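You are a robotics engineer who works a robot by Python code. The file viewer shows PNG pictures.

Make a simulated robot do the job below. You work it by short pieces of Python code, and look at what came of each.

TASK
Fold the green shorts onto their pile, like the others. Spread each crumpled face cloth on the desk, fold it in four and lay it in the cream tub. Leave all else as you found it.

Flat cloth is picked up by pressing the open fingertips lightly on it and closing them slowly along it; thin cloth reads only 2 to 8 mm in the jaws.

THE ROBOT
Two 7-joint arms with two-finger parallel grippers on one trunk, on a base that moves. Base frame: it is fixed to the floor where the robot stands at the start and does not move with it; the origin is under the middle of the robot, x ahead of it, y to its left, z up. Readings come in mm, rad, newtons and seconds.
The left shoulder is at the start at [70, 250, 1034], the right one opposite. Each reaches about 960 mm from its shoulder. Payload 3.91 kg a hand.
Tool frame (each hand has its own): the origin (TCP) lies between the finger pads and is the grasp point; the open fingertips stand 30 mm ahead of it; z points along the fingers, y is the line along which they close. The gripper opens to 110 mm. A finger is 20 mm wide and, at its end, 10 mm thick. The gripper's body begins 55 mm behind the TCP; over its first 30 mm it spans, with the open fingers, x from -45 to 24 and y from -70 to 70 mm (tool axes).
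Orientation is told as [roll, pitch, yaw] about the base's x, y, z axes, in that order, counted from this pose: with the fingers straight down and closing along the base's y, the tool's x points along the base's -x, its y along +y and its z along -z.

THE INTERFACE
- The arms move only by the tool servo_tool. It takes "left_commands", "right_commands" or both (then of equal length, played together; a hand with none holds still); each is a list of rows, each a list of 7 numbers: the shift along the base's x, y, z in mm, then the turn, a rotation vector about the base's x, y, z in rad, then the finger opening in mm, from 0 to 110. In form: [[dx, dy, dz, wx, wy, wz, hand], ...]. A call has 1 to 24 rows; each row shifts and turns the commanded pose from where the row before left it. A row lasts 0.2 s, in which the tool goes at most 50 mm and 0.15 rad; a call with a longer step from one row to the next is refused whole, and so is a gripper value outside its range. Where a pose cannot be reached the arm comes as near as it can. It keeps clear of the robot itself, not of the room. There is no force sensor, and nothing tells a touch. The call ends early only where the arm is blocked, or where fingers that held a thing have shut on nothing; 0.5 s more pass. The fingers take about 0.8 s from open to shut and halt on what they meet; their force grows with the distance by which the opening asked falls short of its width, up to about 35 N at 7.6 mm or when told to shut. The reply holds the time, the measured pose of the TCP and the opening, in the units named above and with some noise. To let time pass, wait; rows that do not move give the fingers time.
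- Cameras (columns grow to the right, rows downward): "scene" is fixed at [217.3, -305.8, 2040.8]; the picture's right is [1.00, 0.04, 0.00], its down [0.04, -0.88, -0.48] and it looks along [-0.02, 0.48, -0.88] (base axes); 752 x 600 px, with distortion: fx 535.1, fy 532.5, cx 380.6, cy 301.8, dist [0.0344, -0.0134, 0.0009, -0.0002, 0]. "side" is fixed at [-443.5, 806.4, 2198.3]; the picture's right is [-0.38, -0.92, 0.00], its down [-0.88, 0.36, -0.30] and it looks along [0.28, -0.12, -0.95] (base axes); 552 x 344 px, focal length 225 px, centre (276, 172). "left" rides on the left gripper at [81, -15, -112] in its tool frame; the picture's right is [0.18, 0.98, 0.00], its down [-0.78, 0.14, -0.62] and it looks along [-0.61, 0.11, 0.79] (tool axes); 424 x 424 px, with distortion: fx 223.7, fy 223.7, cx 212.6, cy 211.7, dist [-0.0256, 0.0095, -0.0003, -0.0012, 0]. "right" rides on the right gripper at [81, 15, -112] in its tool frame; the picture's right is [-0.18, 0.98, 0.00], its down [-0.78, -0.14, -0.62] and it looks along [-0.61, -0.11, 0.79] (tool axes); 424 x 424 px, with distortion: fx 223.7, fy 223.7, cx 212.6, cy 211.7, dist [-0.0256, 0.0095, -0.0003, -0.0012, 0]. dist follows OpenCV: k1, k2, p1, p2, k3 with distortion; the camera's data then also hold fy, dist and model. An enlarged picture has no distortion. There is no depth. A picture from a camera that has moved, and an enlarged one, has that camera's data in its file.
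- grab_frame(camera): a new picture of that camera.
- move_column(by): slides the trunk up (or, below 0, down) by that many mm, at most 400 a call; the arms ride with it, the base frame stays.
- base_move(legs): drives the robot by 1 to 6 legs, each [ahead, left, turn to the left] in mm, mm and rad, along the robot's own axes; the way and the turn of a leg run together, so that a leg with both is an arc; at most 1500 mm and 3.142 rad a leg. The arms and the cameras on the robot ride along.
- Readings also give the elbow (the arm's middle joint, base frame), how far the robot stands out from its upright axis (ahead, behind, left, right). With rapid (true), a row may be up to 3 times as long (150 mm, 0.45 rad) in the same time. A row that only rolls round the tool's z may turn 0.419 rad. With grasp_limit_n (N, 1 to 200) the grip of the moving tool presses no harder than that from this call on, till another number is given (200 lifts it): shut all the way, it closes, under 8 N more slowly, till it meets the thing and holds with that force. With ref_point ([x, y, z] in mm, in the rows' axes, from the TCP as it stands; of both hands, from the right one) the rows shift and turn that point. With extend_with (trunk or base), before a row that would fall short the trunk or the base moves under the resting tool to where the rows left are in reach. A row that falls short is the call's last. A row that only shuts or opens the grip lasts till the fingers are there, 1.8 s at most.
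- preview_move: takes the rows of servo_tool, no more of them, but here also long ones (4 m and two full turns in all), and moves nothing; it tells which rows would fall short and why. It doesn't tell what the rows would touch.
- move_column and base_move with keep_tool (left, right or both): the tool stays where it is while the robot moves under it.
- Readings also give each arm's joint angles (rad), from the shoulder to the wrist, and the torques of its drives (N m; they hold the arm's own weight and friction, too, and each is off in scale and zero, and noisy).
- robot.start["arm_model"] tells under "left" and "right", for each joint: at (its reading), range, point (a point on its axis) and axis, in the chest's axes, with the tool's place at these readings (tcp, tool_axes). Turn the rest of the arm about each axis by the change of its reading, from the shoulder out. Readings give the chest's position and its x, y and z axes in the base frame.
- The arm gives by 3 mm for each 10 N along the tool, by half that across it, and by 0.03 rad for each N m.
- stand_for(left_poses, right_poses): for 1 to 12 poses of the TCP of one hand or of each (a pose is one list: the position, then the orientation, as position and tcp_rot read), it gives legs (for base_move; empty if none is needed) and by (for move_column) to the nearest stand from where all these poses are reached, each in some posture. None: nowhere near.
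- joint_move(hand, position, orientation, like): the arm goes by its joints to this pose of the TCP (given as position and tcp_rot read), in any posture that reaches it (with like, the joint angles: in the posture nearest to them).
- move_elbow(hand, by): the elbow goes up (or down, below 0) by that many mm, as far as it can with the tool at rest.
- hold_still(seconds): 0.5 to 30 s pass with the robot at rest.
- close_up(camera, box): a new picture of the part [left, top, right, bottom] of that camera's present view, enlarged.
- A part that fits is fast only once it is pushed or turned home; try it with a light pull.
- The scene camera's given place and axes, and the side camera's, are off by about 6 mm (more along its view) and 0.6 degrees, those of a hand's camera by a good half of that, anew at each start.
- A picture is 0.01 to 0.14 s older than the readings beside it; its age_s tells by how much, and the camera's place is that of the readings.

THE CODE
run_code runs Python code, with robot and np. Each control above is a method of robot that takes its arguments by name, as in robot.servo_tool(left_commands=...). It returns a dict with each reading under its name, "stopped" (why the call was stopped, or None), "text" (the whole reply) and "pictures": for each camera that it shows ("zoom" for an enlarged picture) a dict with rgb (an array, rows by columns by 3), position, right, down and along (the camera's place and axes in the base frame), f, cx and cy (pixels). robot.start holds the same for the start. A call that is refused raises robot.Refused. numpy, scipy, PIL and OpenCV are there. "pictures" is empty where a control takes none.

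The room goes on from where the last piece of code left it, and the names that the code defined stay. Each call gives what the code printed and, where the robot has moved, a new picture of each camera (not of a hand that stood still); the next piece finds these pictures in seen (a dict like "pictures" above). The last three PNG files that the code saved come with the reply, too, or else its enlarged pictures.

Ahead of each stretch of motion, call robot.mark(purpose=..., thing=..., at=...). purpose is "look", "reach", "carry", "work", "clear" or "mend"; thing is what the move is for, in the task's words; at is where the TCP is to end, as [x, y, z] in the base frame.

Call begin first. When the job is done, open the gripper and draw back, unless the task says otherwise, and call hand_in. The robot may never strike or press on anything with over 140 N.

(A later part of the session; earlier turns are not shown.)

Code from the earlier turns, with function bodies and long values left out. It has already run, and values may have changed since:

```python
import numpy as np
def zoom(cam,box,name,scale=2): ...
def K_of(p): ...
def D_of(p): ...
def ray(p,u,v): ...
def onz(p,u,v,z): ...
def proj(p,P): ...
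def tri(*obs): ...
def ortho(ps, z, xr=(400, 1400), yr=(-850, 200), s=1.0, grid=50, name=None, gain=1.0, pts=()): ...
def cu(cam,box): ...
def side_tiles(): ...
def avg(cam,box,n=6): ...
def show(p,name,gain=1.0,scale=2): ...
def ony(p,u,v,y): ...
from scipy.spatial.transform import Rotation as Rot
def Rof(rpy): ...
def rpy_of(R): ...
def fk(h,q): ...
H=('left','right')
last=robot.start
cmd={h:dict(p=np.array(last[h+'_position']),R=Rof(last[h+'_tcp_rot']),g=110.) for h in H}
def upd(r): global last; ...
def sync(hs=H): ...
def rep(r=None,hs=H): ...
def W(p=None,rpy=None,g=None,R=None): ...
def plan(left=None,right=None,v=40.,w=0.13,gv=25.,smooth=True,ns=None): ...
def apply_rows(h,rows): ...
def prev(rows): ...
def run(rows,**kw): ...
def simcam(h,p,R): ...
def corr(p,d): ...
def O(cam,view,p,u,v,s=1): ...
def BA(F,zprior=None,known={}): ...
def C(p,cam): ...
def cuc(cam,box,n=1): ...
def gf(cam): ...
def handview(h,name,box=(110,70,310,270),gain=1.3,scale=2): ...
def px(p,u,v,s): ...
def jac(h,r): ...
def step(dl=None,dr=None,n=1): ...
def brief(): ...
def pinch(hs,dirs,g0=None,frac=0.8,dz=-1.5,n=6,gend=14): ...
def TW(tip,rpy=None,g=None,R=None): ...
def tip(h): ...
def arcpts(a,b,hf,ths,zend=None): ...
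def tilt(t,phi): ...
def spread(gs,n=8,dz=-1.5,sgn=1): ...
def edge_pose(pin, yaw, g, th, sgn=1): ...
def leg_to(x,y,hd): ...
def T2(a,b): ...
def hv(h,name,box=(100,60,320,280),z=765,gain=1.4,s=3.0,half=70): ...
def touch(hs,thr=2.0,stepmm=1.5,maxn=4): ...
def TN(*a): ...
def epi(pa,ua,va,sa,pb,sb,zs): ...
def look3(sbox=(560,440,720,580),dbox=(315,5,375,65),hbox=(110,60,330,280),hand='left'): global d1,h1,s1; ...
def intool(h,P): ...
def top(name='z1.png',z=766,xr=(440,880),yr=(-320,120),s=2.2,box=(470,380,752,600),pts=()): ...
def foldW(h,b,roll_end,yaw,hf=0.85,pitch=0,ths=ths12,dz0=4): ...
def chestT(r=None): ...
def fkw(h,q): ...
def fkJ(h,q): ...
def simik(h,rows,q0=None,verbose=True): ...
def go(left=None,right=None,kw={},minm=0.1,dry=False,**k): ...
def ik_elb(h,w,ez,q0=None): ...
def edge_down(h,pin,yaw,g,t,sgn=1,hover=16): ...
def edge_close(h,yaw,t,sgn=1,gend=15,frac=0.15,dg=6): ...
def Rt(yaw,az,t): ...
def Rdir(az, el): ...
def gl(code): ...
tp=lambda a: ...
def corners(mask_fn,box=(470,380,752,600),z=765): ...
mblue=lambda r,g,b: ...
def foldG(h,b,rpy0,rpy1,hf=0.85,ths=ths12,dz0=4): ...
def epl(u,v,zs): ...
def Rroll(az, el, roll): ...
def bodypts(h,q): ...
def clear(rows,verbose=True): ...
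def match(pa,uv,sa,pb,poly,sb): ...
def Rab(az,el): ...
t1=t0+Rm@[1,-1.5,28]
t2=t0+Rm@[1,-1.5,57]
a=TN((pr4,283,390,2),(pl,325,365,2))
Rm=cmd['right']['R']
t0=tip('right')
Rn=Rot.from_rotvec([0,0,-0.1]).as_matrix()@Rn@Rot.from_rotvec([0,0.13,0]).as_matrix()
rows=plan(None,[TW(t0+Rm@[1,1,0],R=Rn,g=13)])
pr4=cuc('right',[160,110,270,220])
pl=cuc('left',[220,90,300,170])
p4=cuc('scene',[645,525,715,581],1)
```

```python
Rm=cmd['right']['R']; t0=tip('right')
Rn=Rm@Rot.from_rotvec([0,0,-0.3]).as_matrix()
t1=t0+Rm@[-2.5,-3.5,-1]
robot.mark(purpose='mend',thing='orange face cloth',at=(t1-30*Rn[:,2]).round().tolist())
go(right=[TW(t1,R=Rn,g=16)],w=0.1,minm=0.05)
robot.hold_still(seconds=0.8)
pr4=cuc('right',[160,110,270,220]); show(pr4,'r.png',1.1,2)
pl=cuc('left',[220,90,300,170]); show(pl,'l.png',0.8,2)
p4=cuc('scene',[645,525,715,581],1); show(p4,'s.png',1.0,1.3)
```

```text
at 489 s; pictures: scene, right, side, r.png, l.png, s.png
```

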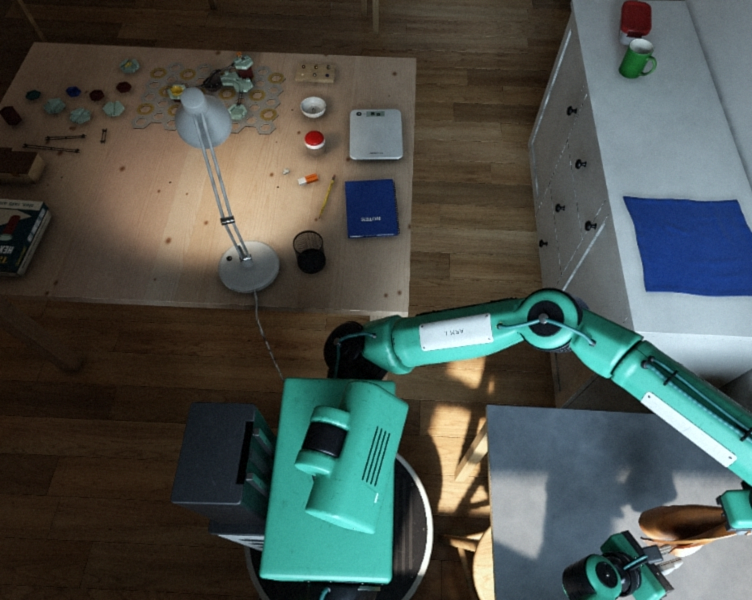

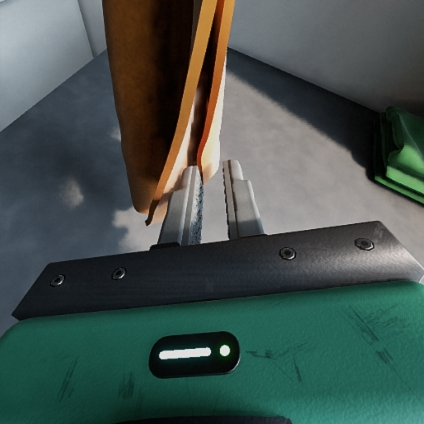

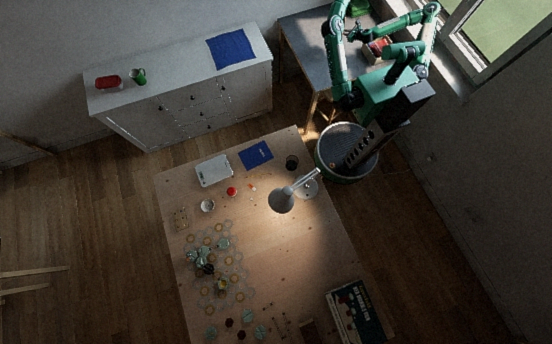

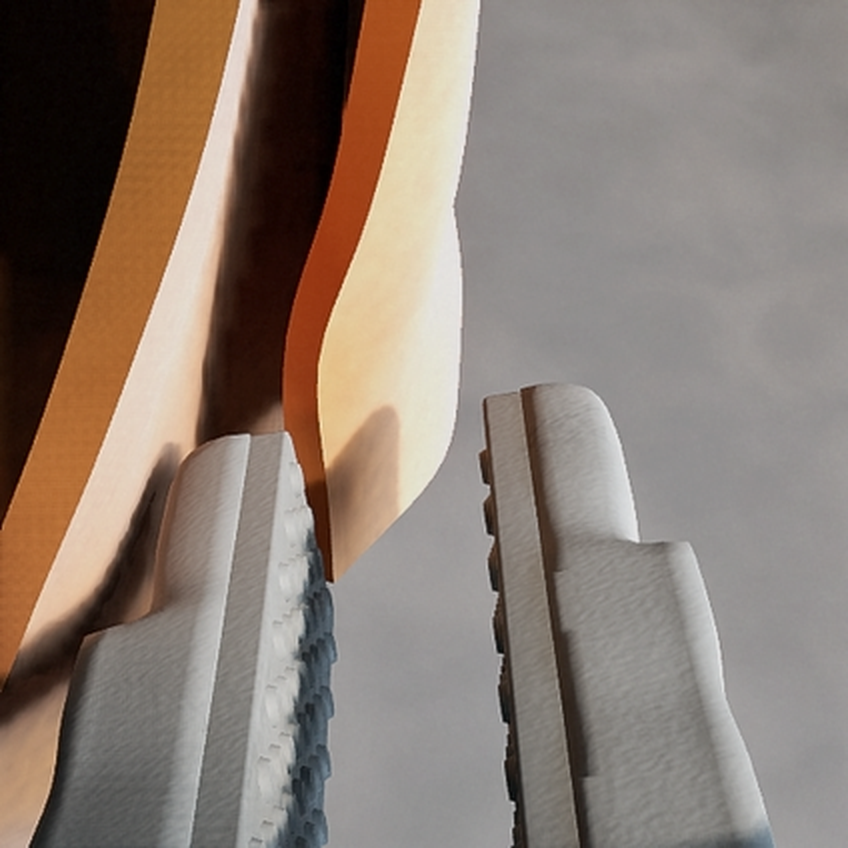

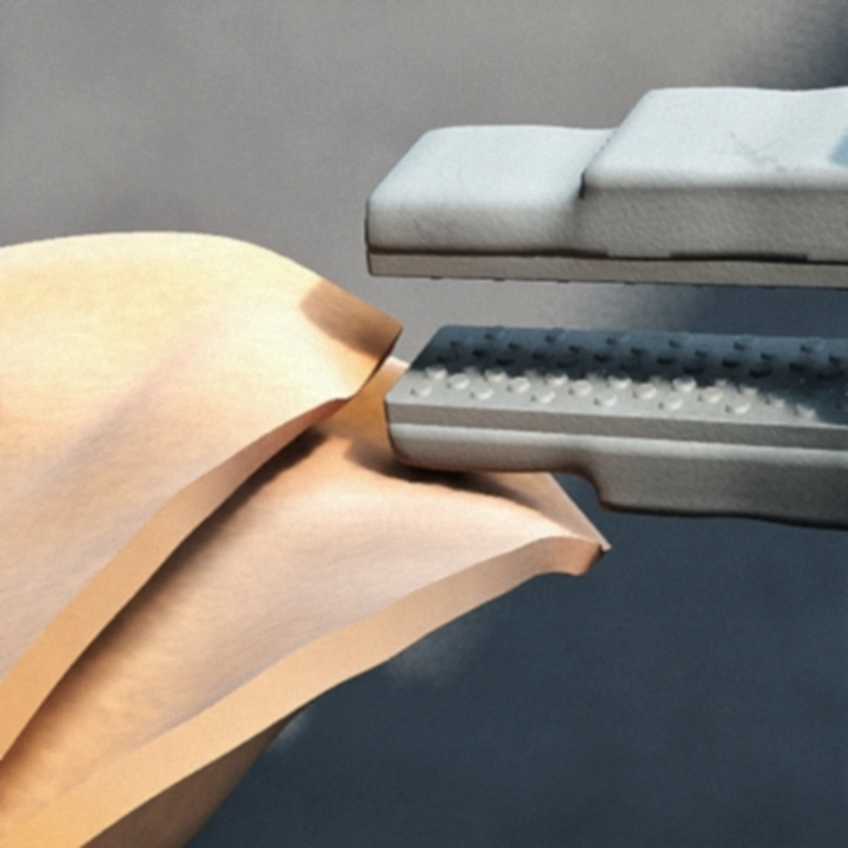

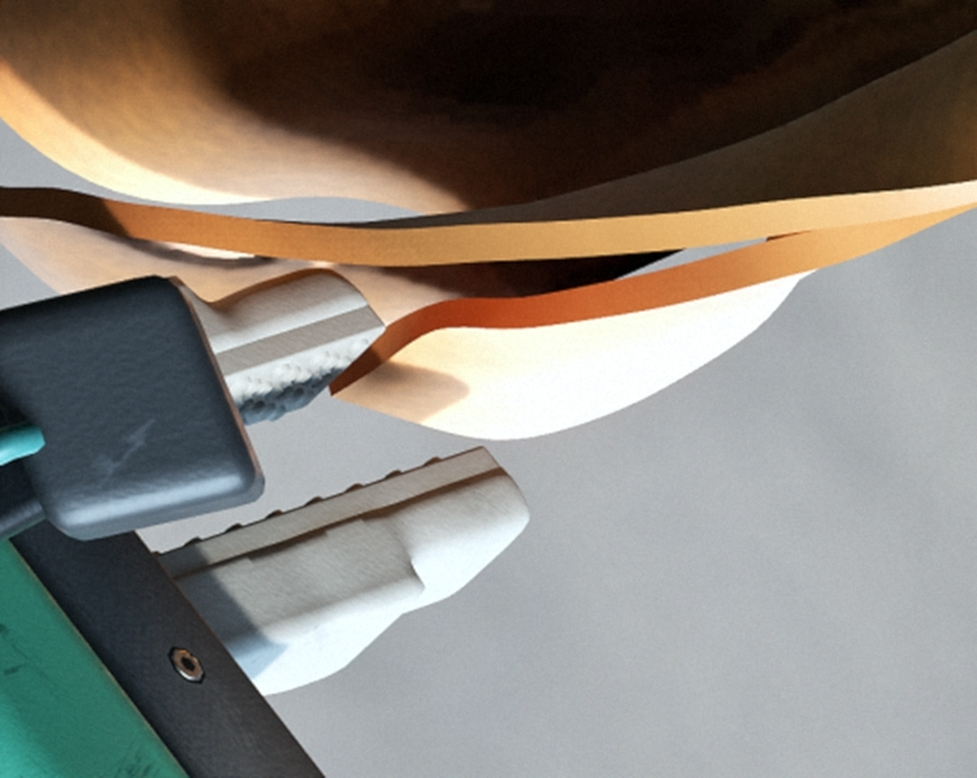

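```python
import copy
cmd_save=copy.deepcopy(cmd)
RB=Rab(-0.3,-0.45)
def Ltest(p,ro,yl=-10):
    return [TW([785,-185,1120],[-0.2,0.12,1.6],g=0),TW([785,-185,1120],[-0.2,0.12,1.6],g=0),TW([700,-100,1105],[-0.15,0.45,1.55],g=0),TW([590,yl,1060],[0,p,1.5],g=0),TW([520,yl,1003],[ro*0.5,p,1.5],g=0),TW([562,yl,953],[ro,p,1.5],g=0),TW([690,yl,833],[ro,p,1.5],g=0),TW([752,yl,778],[ro,0.7,1.5],g=0)]
Rr_=[TW([670,-190,935],R=RB,g=0),TW([725,-205,905],R=RB,g=0),TW([615,-235,975],R=Rab(0.6,-0.9),g=0),TW([590,-225,1055],[0.2,0.15,-1.57],g=0),TW([520,-228,1003],[0,0,-1.57],g=0),TW([562,-230,953],[-0.1,0,-1.57],g=0),TW([690,-230,833],[-0.3,0,-1.57],g=0),TW([752,-230,773],[-0.3,0,-1.57],g=0)]
for p,ro in [(0.85,0.2),(0.85,0.0)]:
    L=Ltest(p,ro); rows=plan(L,Rr_); print([round(float(np.linalg.norm(tp(a)-tp(b)))) for a,b in zip(L,Rr_)]); print(*clear(rows),sep='\n')
```

```text
[218, 224, 206, 215, 218, 220, 220, 220]
 sim left: margins [0.76 0.38 0.66 0.42 0.36 0.48 0.46] q_end [ 1.58  0.55 -1.84  1.19  2.42 -1.23  1.82] elbow_end [ 500.  317. 1030.] min y 94 min z 1030
 sim right: margins [0.79 0.68 0.54 0.23 0.18 0.13 0.96] q_end [ 1.65  0.28 -1.87  1.08 -1.16  1.58 -0.82] elbow_end [ 544. -470. 1057.] min y -669 min z 1057
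[110. 118. 125. 129. 132. 132. 131. 125. 125. 120. 116. 116. 119. 127.
 137. 144. 148. 146. 149. 153. 158. 159. 161. 162. 160. 151. 143. 136.
 135. 134. 134. 133. 133. 134. 134. 127. 120. 112.]
[914. 916. 917. 917. 918. 917. 917. 902. 887. 888. 893. 902. 912. 924.
 937. 948. 959. 970. 974. 974. 974. 974. 974. 974. 974. 974. 974. 974.
 962. 936. 911. 886. 861. 837. 816. 796. 777. 758.]
[218, 224, 206, 215, 218, 220, 220, 220]
 sim left: margins [0.76 0.38 0.66 0.35 0.39 0.48 0.46] q_end [ 1.6   0.66 -1.85  1.39  2.32 -0.97  1.92] elbow_end [ 478.  352. 1038.] min y 94 min z 1038
 sim right: margins [0.79 0.68 0.54 0.23 0.18 0.13 0.96] q_end [ 1.65  0.28 -1.87  1.08 -1.16  1.58 -0.82] elbow_end [ 544. -470. 1057.] min y -669 min z 1057
[110. 118. 125. 129. 132. 132. 131. 125. 125. 120. 116. 116. 119. 127.
 137. 144. 148. 147. 149. 153. 158. 159. 161. 162. 160. 151. 144. 138.
 139. 140. 141. 141. 142. 143. 144. 138. 131. 123.]
[914. 916. 917. 917. 918. 917. 917. 902. 887. 888. 893. 902. 912. 924.
 937. 948. 959. 970. 974. 974. 974. 974. 974. 974. 974. 974. 974. 974.
 962. 936. 911. 886. 861. 838. 816. 796. 777. 758.]
at 489 s; pictures: none, as the robot has not moved
```

```python
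z_=np.array([0.9,-0.25,-0.36]); z_/=np.linalg.norm(z_); x_=np.array([0.28,-0.16,0.94]); x_-=z_*(x_@z_); x_/=np.linalg.norm(x_); Rg=np.c_[x_,np.cross(z_,x_),z_]
G=np.array([707,-199,905.])+13*x_
t0=tip('right'); print(t0.round())
robot.mark(purpose='mend',thing='orange face cloth',at=(G-68*z_).round().tolist())
Rt_=[TW([722,-235,945],R=Rm,g=16),TW([682,-228,948],R=Rab(0.0,-0.42),g=19),TW(G-36*z_,R=Rg,g=20)]
rows=plan(None,Rt_,v=[14,22,25]); print(*clear(rows))
ok=go(right=Rt_,v=[14,22,25],minm=0.05)
robot.hold_still(seconds=1.0)
pr3=cuc('right',[160,90,270,200]); show(pr3,'r.png',1.1,2)
pl=cuc('left',[230,80,330,180]); show(pl,'l.png',0.8,2)
p4=cuc('scene',[615,515,705,585],1); show(p4,'s.png',1.0,1.3)
```

```text
[ 757. -219.  930.]
 sim right: margins [1.01 0.73 0.53 0.24 0.18 0.14 0.88] q_end [ 1.81  0.33 -1.87  2.14 -2.55  1.87  2.12] elbow_end [ 531. -488. 1118.] min y -637 min z 1118
[107. 113. 121. 125. 131. 132. 133. 137. 144.] [919. 924. 927. 929. 930. 930. 928. 921. 912.]
at 494 s; pictures: scene, right, side, r.png, l.png, s.png
```

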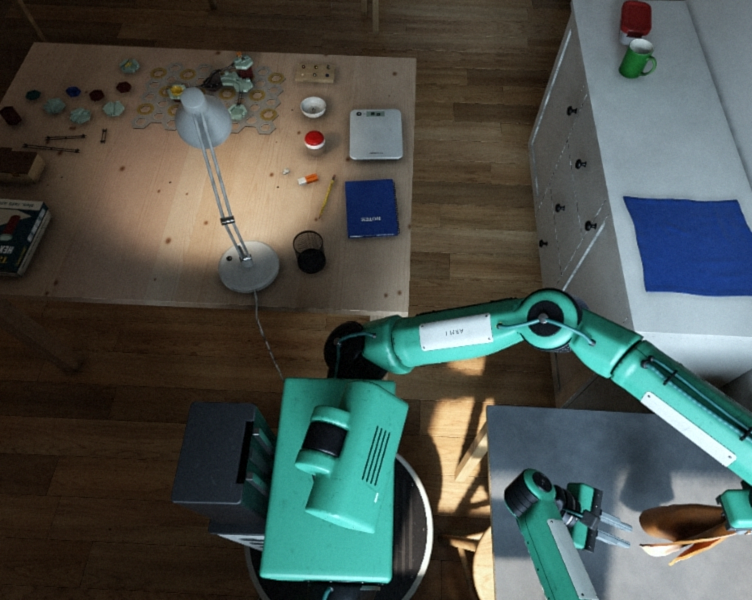

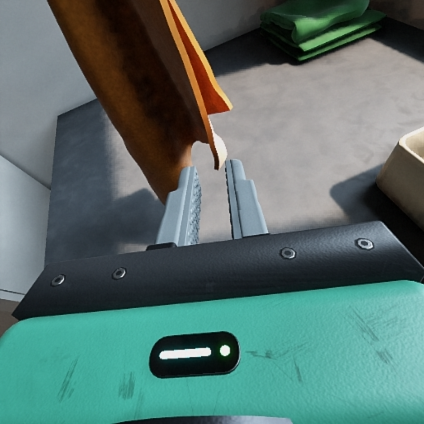

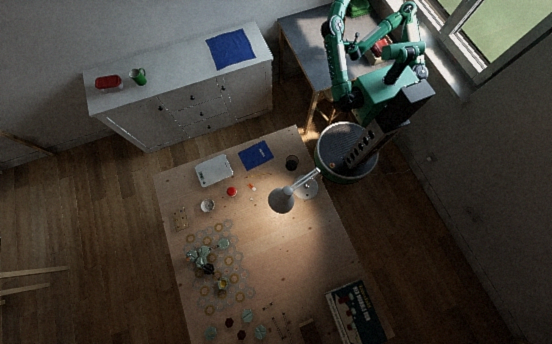

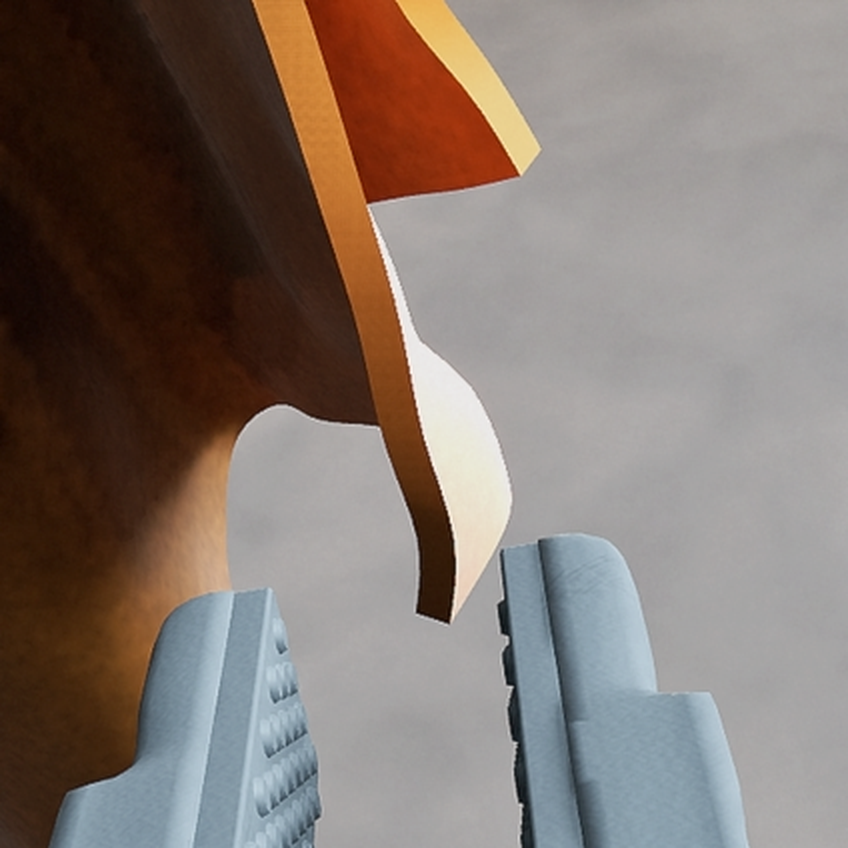

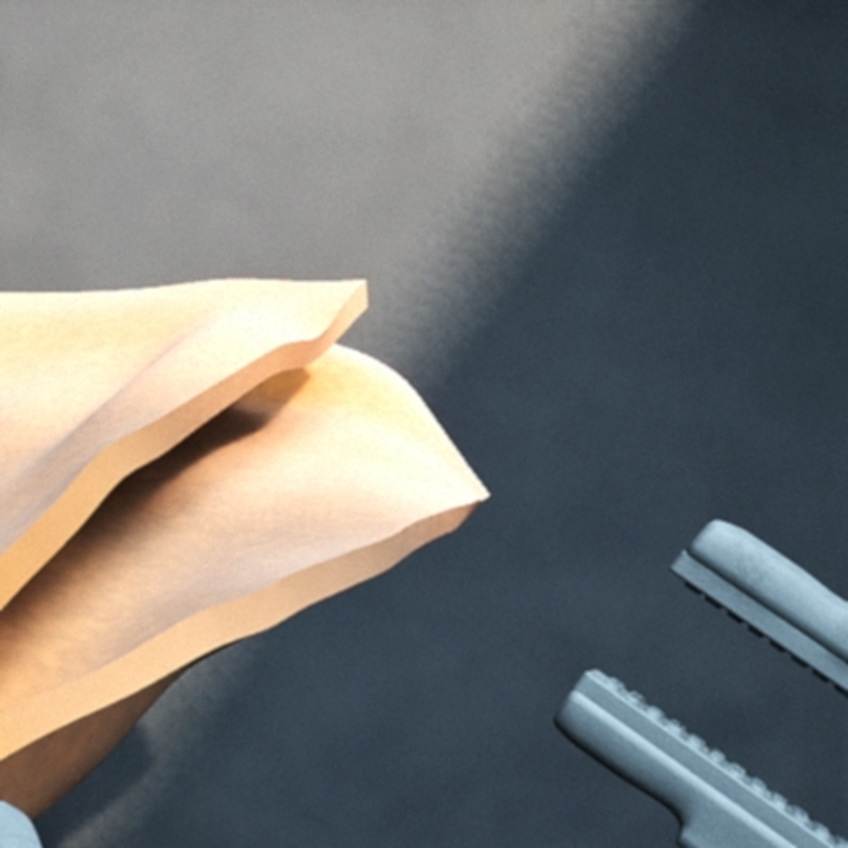

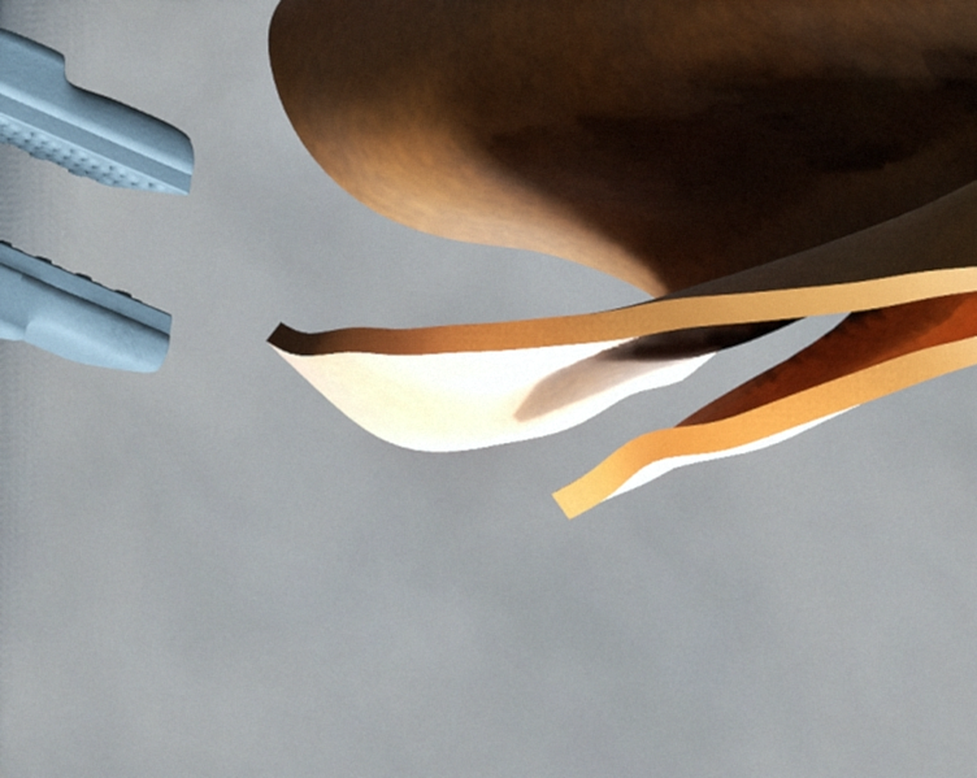

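```python
a=TN((pr3,434,617,2),(pl,487,495,2)); print('corner',a,intool('right',a[0]))
f1=TN((pr3,501,549,2),(pl,671,567,2)); print('finger+',f1[1],intool('right',f1[0]))
f2=TN((pr3,271,589,2),(pl,586,671,2)); print('finger-',f2[1],intool('right',f2[0]))
lowl=[(488,494),(450,440),(410,382),(375,357),(335,343)]
for uv in [(485,565),(511,500),(495,425),(460,370)]: m=match(pr3,uv,2,pl,lowl,2); print('low',uv,m[1],intool('right',m[0]))
Bl=[(487,495),(455,520),(400,545),(300,590),(150,670),(0,740)]
for uv in [(436,540),(405,430),(375,300),(330,150)]: m=match(pr3,uv,2,pl,Bl,2); print('edge',uv,m[1],intool('right',m[0]))
a=TN((pr3,531,163,2),(pl,367,293,2)); print('O2',a[1],intool('right',a[0]))
```

```text
corner (array([ 706.2, -200.9,  905.3]), [0.2, 0.2]) [-14.1   2.4  67.1]
finger+ [1.2, 1.2] [ 9.8 10.7 31.7]
finger- [0.8, 0.8] [  9.4 -10.2  31.9]
low (485, 565) 0.0 [-17.    8.   84.3]
low (511, 500) 0.8 [-13.8  12.1  94.5]
low (495, 425) 0.6 [-4.  11.2 95.1]
low (460, 370) 0.0 [ 8.1  9.2 82.2]
edge (436, 540) 0.7 [-4.1  3.2 65.8]
edge (405, 430) 0.2 [ 9.7  2.5 62.8]
edge (375, 300) 0.0 [24.   2.5 60.9]
edge (330, 150) 0.0 [39.4  1.2 59.4]
O2 [1.6, 1.6] [25.1 18.8 96.8]
at 494 s; pictures: none, as the robot has not moved
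```

```python
Rm=cmd['right']['R']; t0=tip('right')
t1=t0+Rm@[-1,4.5,27]; t2=t0+Rm@[-1,5.5,54]
robot.mark(purpose='reach',thing='orange face cloth',at=(t2-30*Rm[:,2]).round().tolist())
go(right=[TW(t1,R=Rm,g=20),TW(t2,R=Rm,g=20)],v=15,minm=0.05)
pr4=cuc('right',[160,110,270,220]); show(pr4,'r.png',1.1,2)
pl=cuc('left',[230,80,330,180]); show(pl,'l.png',0.8,2)
```

```text
at 497 s; pictures: scene, right, side, r.png, l.png
```

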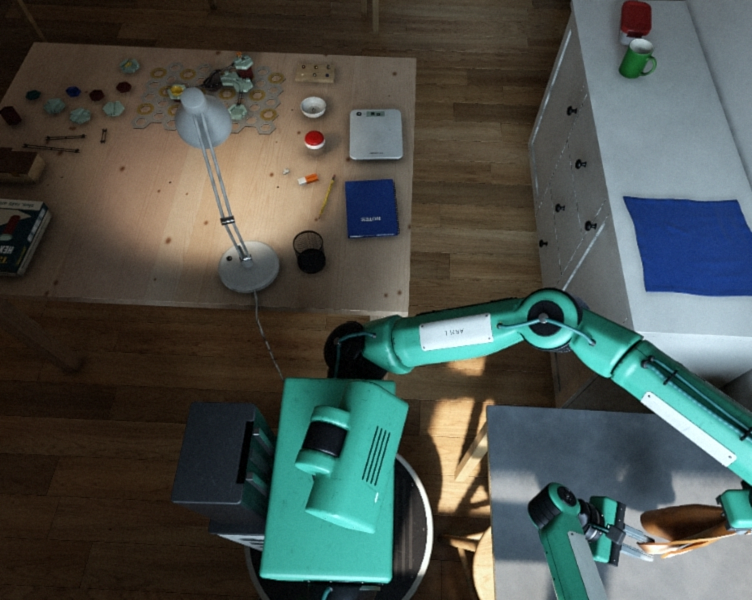

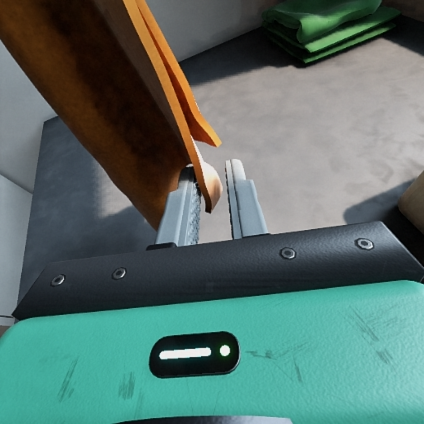

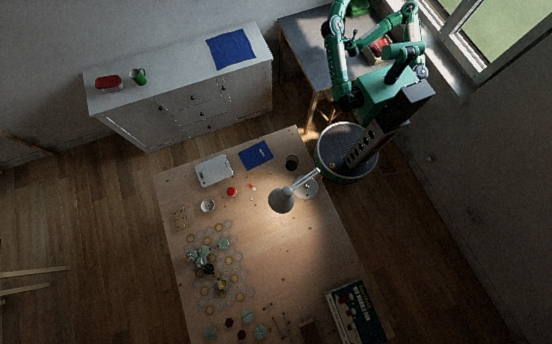

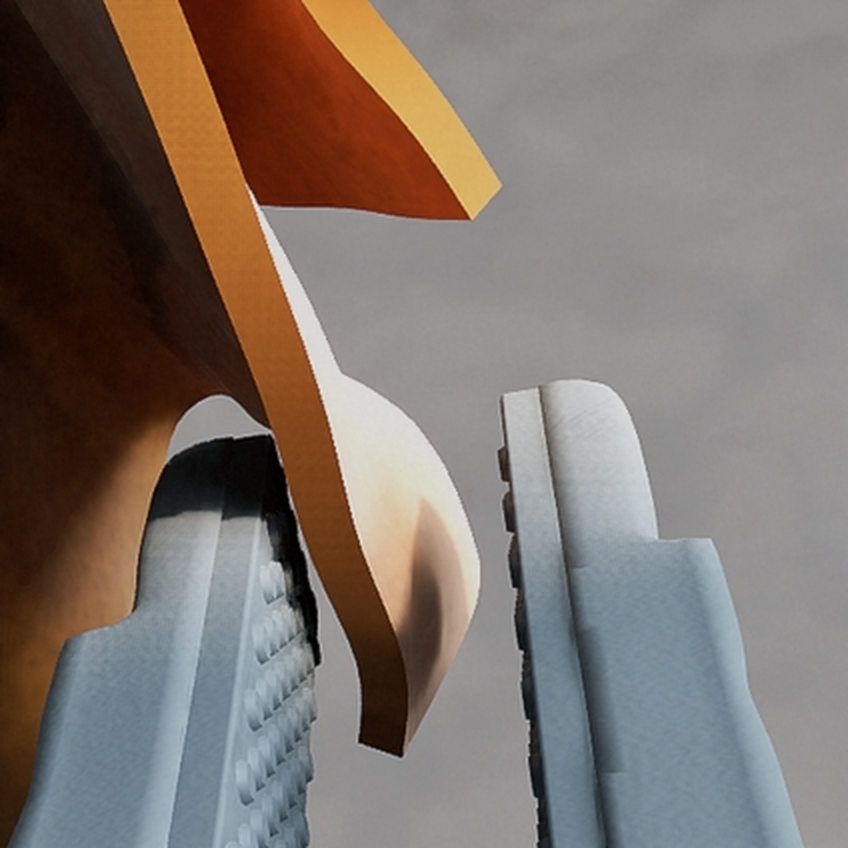

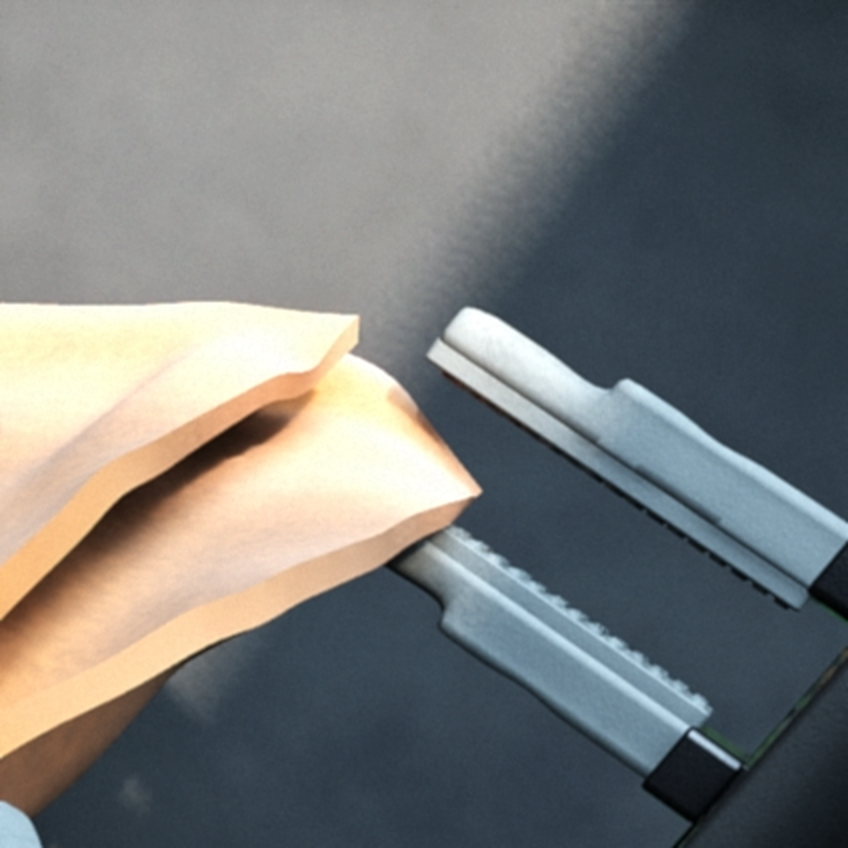

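```python
Rm=cmd['right']['R']; t0=tip('right')
go(right=[TW(t0+Rm@[0,0,1],R=Rm,g=9),TW(t0+Rm@[0,0,1],R=Rm,g=0)],gv=6,minm=0.05)
robot.hold_still(seconds=0.5)
r=robot.grab_frame(camera='right')
print('gap',last['right_finger_gap'],'dist',np.linalg.norm(tip('left')-tip('right')))
L=[TW([755,-150,1115],[-0.15,0.3,1.58],g=0),TW([670,-60,1085],[-0.05,0.7,1.52],g=0),TW([590,-12,1058],[0,0.85,1.5],g=0)]
Rt_=[TW([635,-215,955],R=Rab(0.3,-0.7),g=0),TW([605,-238,1000],R=Rroll(0.7,-1.05,np.pi-0.5),g=0),TW([590,-224,1055],[0.2,0.15,-1.57],g=0)]
rows=plan(L,Rt_,v=30,w=0.11); print([round(float(np.linalg.norm(tp(a)-tp(b)))) for a,b in zip(L,Rt_)]); c=clear(rows); print(*c,sep='\n')
def tipdist(rows):
    T={}
    for h in H:
        p=cmd[h]['p'].copy(); R=cmd[h]['R'].copy(); T[h]=[]
        for r_ in rows[h]:
            p=p+r_[:3]; R=Rot.from_rotvec(r_[3:6]).as_matrix()@R; T[h].append(p+30*R[:,2])
    return np.linalg.norm(np.array(T['left'])-np.array(T['right']),axis=1).round()
print(tipdist(rows))
```

```text
gap 2.8 dist 220.62171121650232
[210, 208, 212]
 sim left: margins [0.78 0.4  0.67 0.62 0.4  0.5  0.52] q_end [ 2.01  0.95 -1.67  1.9   2.46 -1.09  2.35] elbow_end [ 374.  438. 1136.] min y 104 min z 1136
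 sim right: margins [0.61 0.78 0.52 0.19 0.35 0.41 0.86] q_end [ 2.36  0.62 -1.88  1.93 -1.06  1.33 -0.34] elbow_end [ 397. -595. 1268.] min y -650 min z 1163
[134. 132. 131. 130. 130. 129. 129. 128. 130. 134. 139. 144. 146. 149.
 151. 154. 156. 157. 160. 160. 157.]
[898. 906. 913. 920. 926. 932. 938. 944. 949. 953. 958. 962. 967. 972.
 974. 974. 974. 974. 974. 974. 974.]
[218. 217. 216. 215. 214. 213. 210. 207. 204. 203. 202. 202. 203. 204.
 206. 208. 209. 208. 208. 209. 212.]
at 499 s; pictures: scene, right, side
```

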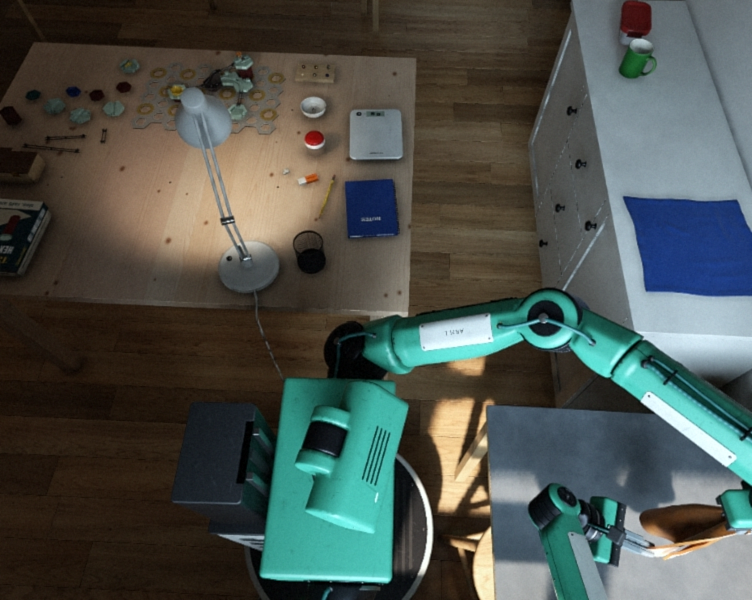

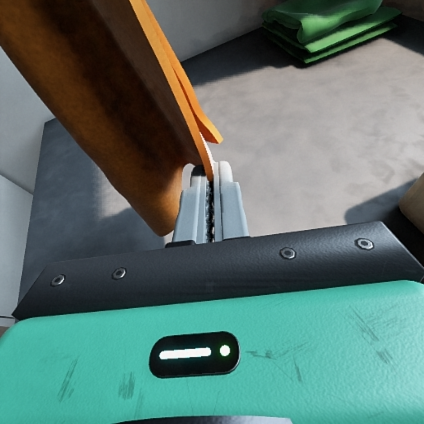

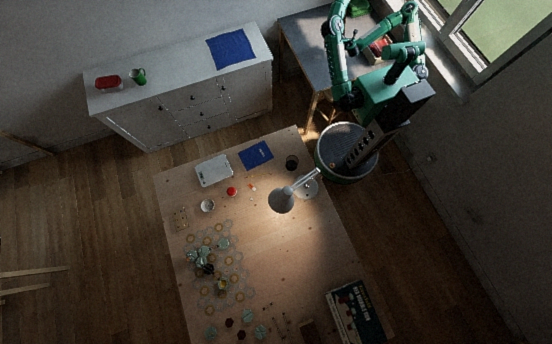

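```python
robot.mark(purpose='work',thing='orange face cloth',at=[585,-228,1084])
ok=go(L,Rt_,v=30,w=0.11)
robot.hold_still(seconds=0.8)
print(last['left_finger_gap'],last['right_finger_gap'],last['left_elbow'],last['right_elbow'])
p1=cuc('scene',[520,380,720,600],1); show(p1,'s.png',1.3,1.3)
p2=cuc('side',[310,10,390,80],1); show(p2,'d.png',1.3,1.5)
```

```text
3.2 2.8 [372.0, 439.0, 1135.0] [399.0, -597.2, 1263.0]
at 507 s; pictures: scene, right, left, side, s.png, d.png
```

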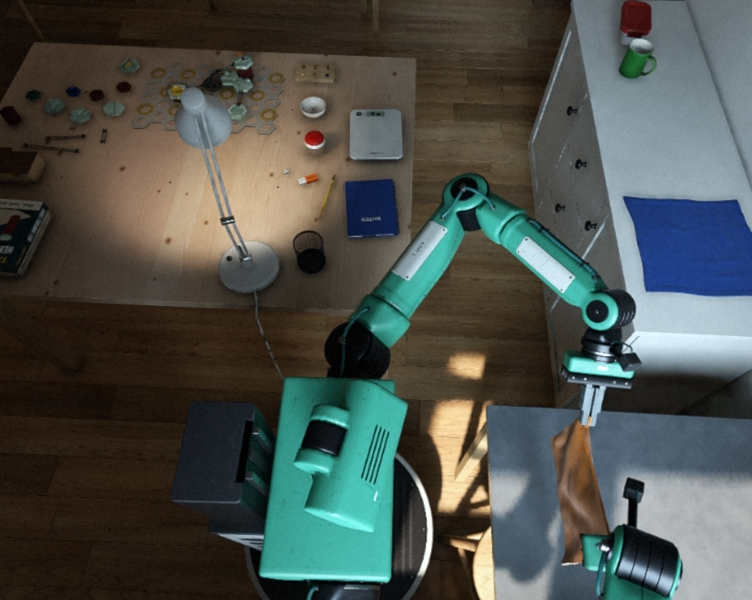

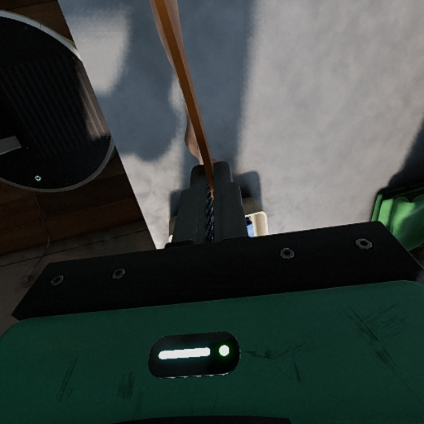

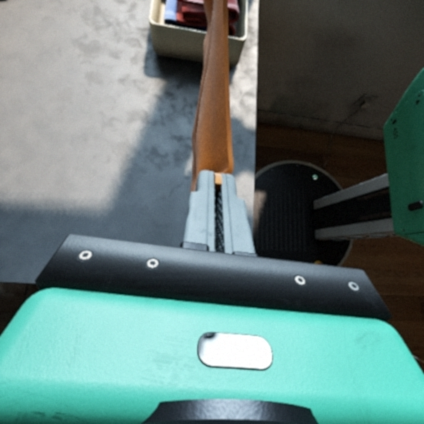

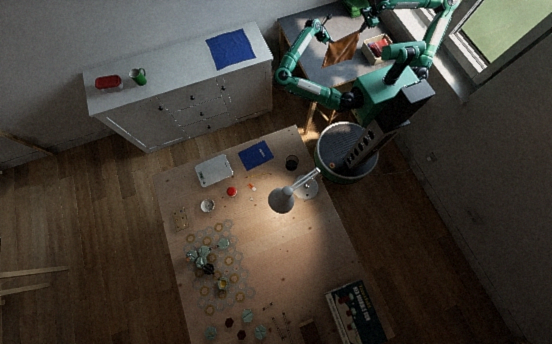

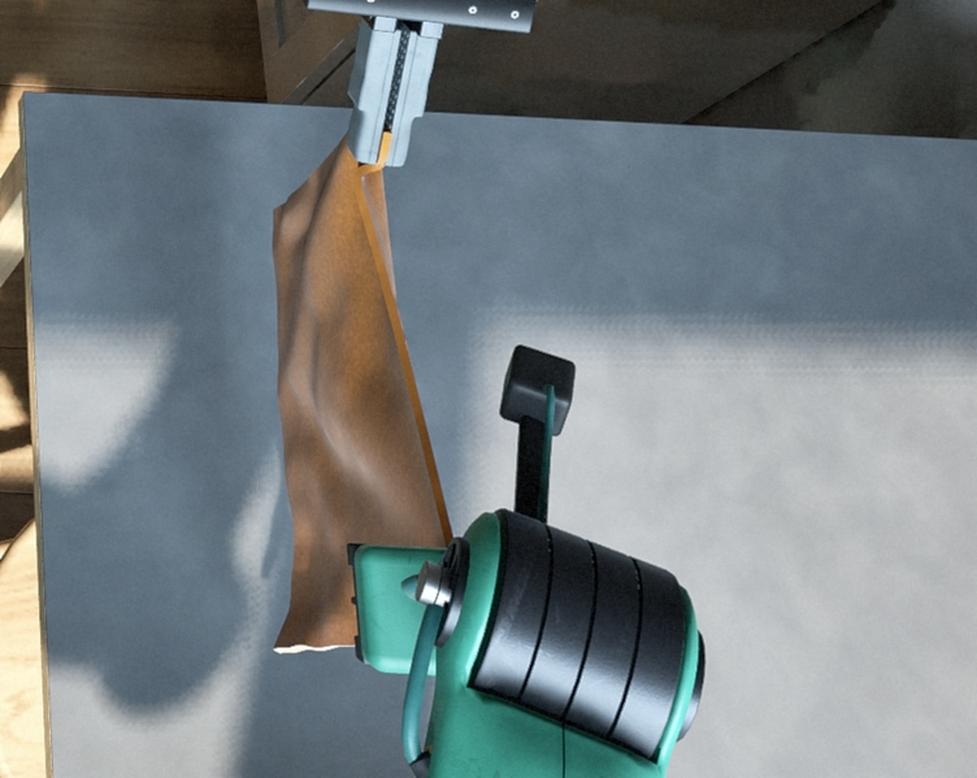

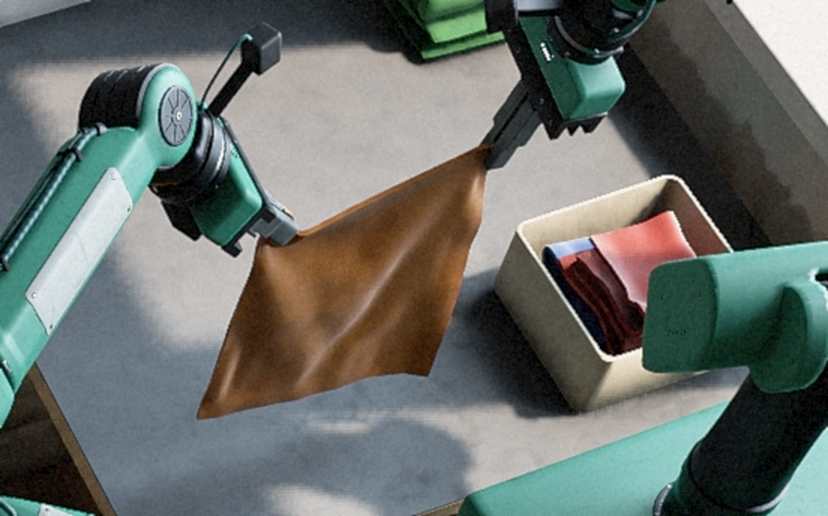

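```python
print(TN((p1,274,209,1.3),(p2,198,418,1.5)),TN((p1,274,650,1.3),(p2,428,376,1.5)))
yl,yr=-12,-225
L=[TW([522,yl,1006],[0.05,0.85,1.52],g=0),TW([565,yl,953],[0.2,0.85,1.55],g=0),TW([692,yl,836],[0.3,0.8,1.57],g=0),TW([752,yl,779],[0.25,0.65,1.57],g=0)]
Rt_=[TW([518,yr,1003],[0.05,0.1,-1.57],g=0),TW([562,yr,951],[-0.1,0.1,-1.57],g=0),TW([690,yr,833],[-0.3,0.1,-1.57],g=0),TW([750,yr,775],[-0.3,0.1,-1.57],g=0)]
rows=plan(L,Rt_,v=30); print(*clear(rows),sep='\n'); print(tipdist(rows))
R_=Rof([0.25,0.65,1.57]); print('left body low',min((R_@[x,y,-85])[2] for x in(-45,24) for y in(-70,70)), 'finger low',min((R_@[x,y,0])[2] for x in(-10,10) for y in(-12,12)))
R_=Rof([-0.3,0.1,-1.57]); print('right body low',min((R_@[x,y,-85])[2] for x in(-45,24) for y in(-70,70)), 'finger low',min((R_@[x,y,0])[2] for x in(-10,10) for y in(-26,26)))
```

```text
(array([602.7,  21.3, 830.3]), [0.1, 0.1]) (array([ 576.2, -232.2,  813.9]), [2.4, 2.4])
 sim left: margins [0.97 0.94 0.73 0.38 0.38 0.76 0.59] q_end [ 1.58  0.54 -1.84  1.18  2.39 -1.25  1.91] elbow_end [ 503.  312. 1033.] min y 312 min z 1033
 sim right: margins [0.62 0.7  0.56 0.42 1.82 0.55 2.11] q_end [ 1.71  0.3  -2.    1.11 -0.99  1.45 -0.9 ] elbow_end [ 540. -474. 1081.] min y -604 min z 1081
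[154. 151. 148. 147. 146. 144. 142. 140. 138. 136. 134. 132. 126. 119.
 111.]
[974. 974. 974. 971. 954. 936. 917. 898. 878. 857. 837. 818. 798. 779.
 760.]
[212. 213. 213. 213. 213. 213. 213. 213. 213. 213. 213. 213. 213. 213.
 213.]
left body low 24.543327782344917 finger low -8.415315461273392
right body low 55.72234949563822 finger low -8.643473916816532
at 507 s; pictures: none, as the robot has not moved
```

```python
L=[TW([520,yl,998],[0.05,0.85,1.52],g=0),TW([563,yl,946],[0.2,0.85,1.55],g=0),TW([690,yl,832],[0.3,0.8,1.57],g=0),TW([750,yl,779],[0.25,0.65,1.57],g=0)]
Rt_=[TW([520,yr,1003],[0.05,0.1,-1.57],g=0),TW([563,yr,951],[-0.1,0.1,-1.57],g=0),TW([690,yr,833],[-0.3,0.1,-1.57],g=0),TW([750,yr,775],[-0.3,0.1,-1.57],g=0)]
robot.mark(purpose='work',thing='orange face cloth',at=[759,-228,803])
ok=go(L,Rt_,v=[24,28,32,24])
print(last['left_finger_gap'],last['right_finger_gap'])
p1=cuc('scene',[490,410,710,600],1); show(p1,'s.png',1.3,1.3)
p2=cuc('side',[310,10,390,80],1); show(p2,'d.png',1.3,1.5)
```

```text
3.2 2.8
at 512 s; pictures: scene, right, left, side, s.png, d.png
```

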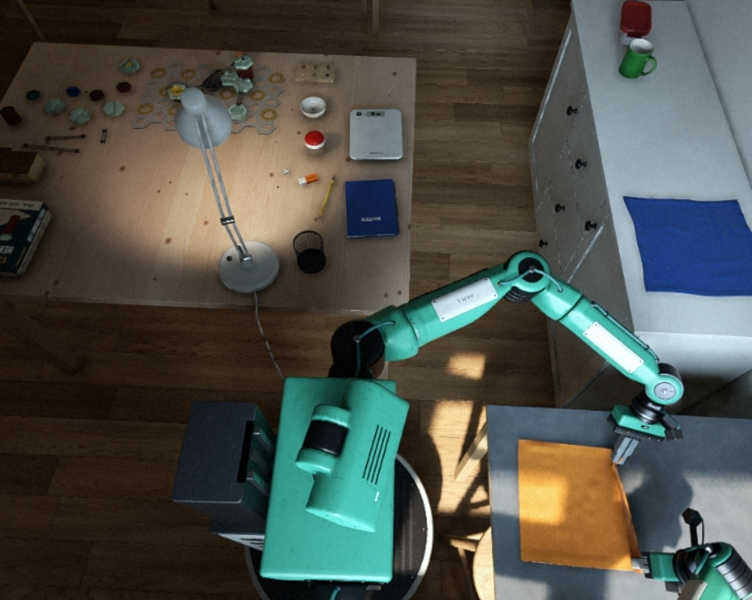

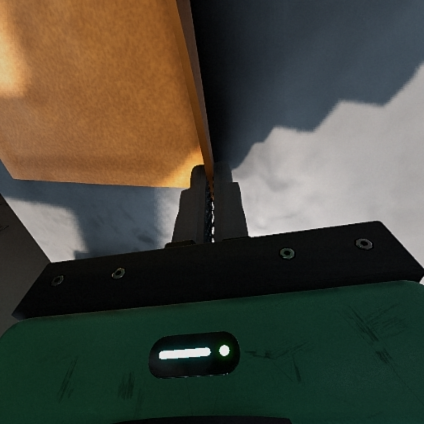

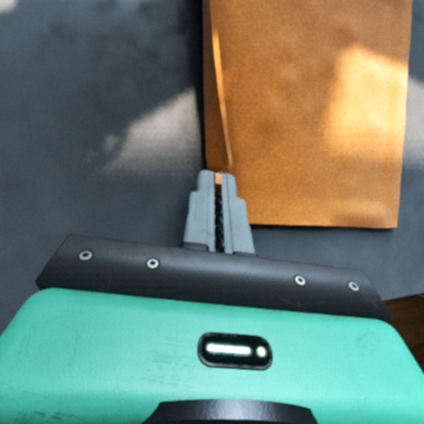

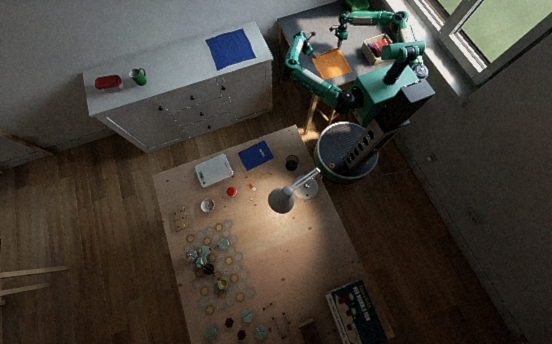

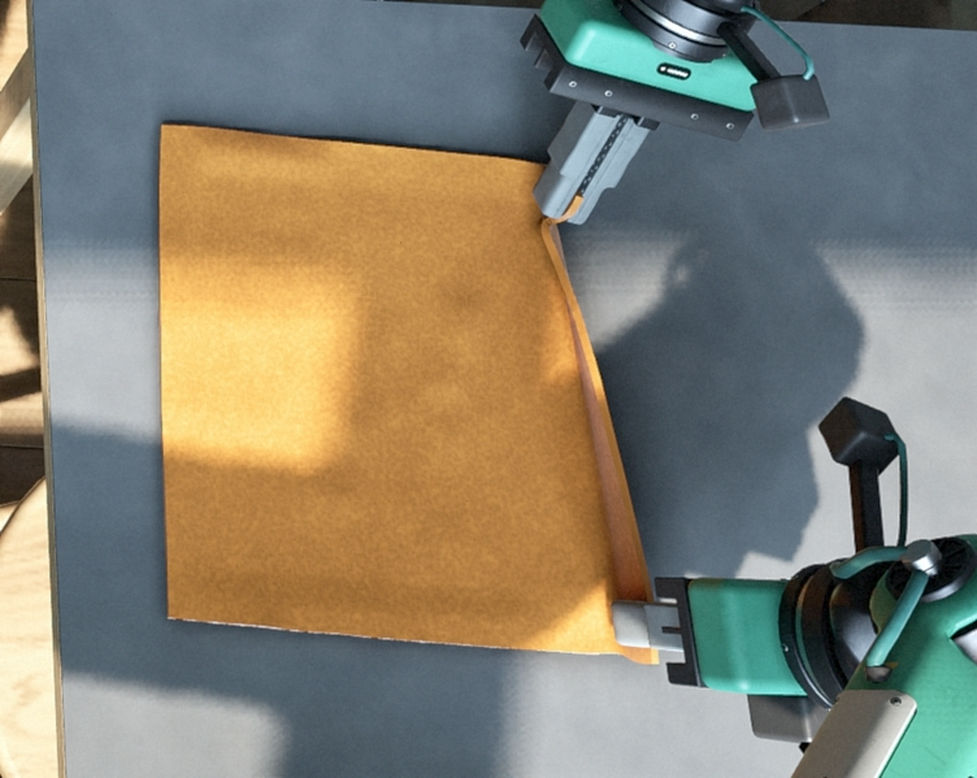

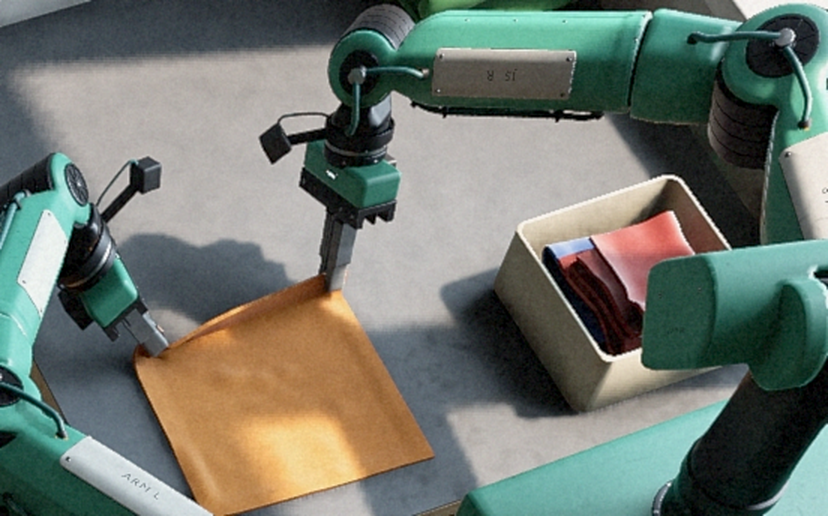

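```python
robot.mark(purpose='clear',thing='orange face cloth',at=[765,5,830])
L=[TW([757,-8,778],[0.2,0.5,1.57],g=14),TW([772,-1,777],[0.15,0.35,1.57],g=32),TW([788,6,780],[0.08,0.2,1.57],g=32),TW([772,8,802],[0,0.08,1.57],g=32)]
Rt_=[TW([755,yr,774],[-0.27,0.1,-1.57],g=14),TW([766,yr,775],[-0.2,0.08,-1.57],g=32),TW([778,yr,780],[-0.1,0.06,-1.57],g=32),TW([768,yr,802],[0,0.05,-1.57],g=32)]
rows=plan(L,Rt_,v=14,gv=12); print(*clear(rows),sep='\n')
ok=go(L,Rt_,v=14,gv=12)
robot.hold_still(seconds=1.0)
morange=lambda r,g,b:(r>1.5*b)&(r>1.12*g)&(r>90)
cn=corners(morange); print(cn)
p1=cuc('scene',[490,410,710,600],1); show(p1,'s.png',1.3,1.3)
```

```text
sim left: margins [1.11 0.8  0.47 1.16 0.53 0.78 0.65] q_end [ 1.86  0.4  -2.1   1.34  2.   -1.19  2.35] elbow_end [ 513.  266. 1131.] min y 263 min z 1043
 sim right: margins [1.13 0.7  0.51 1.09 1.68 0.57 2.11] q_end [ 1.84  0.35 -2.06  1.34 -1.18  1.22 -0.71] elbow_end [ 526. -496. 1128.] min y -496 min z 1083
[102.  93.  83.  73.  63.  53.  47.  41.  35.]
[759. 759. 759. 760. 762. 765. 770. 777. 787.]
{'NL': array([532.3,  31.3]), 'NR': array([ 514.3, -226. ]), 'FL': array([785.3,  15.3]), 'FR': array([ 771.3, -232. ])}
at 515 s; pictures: scene, right, left, side, s.png
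```

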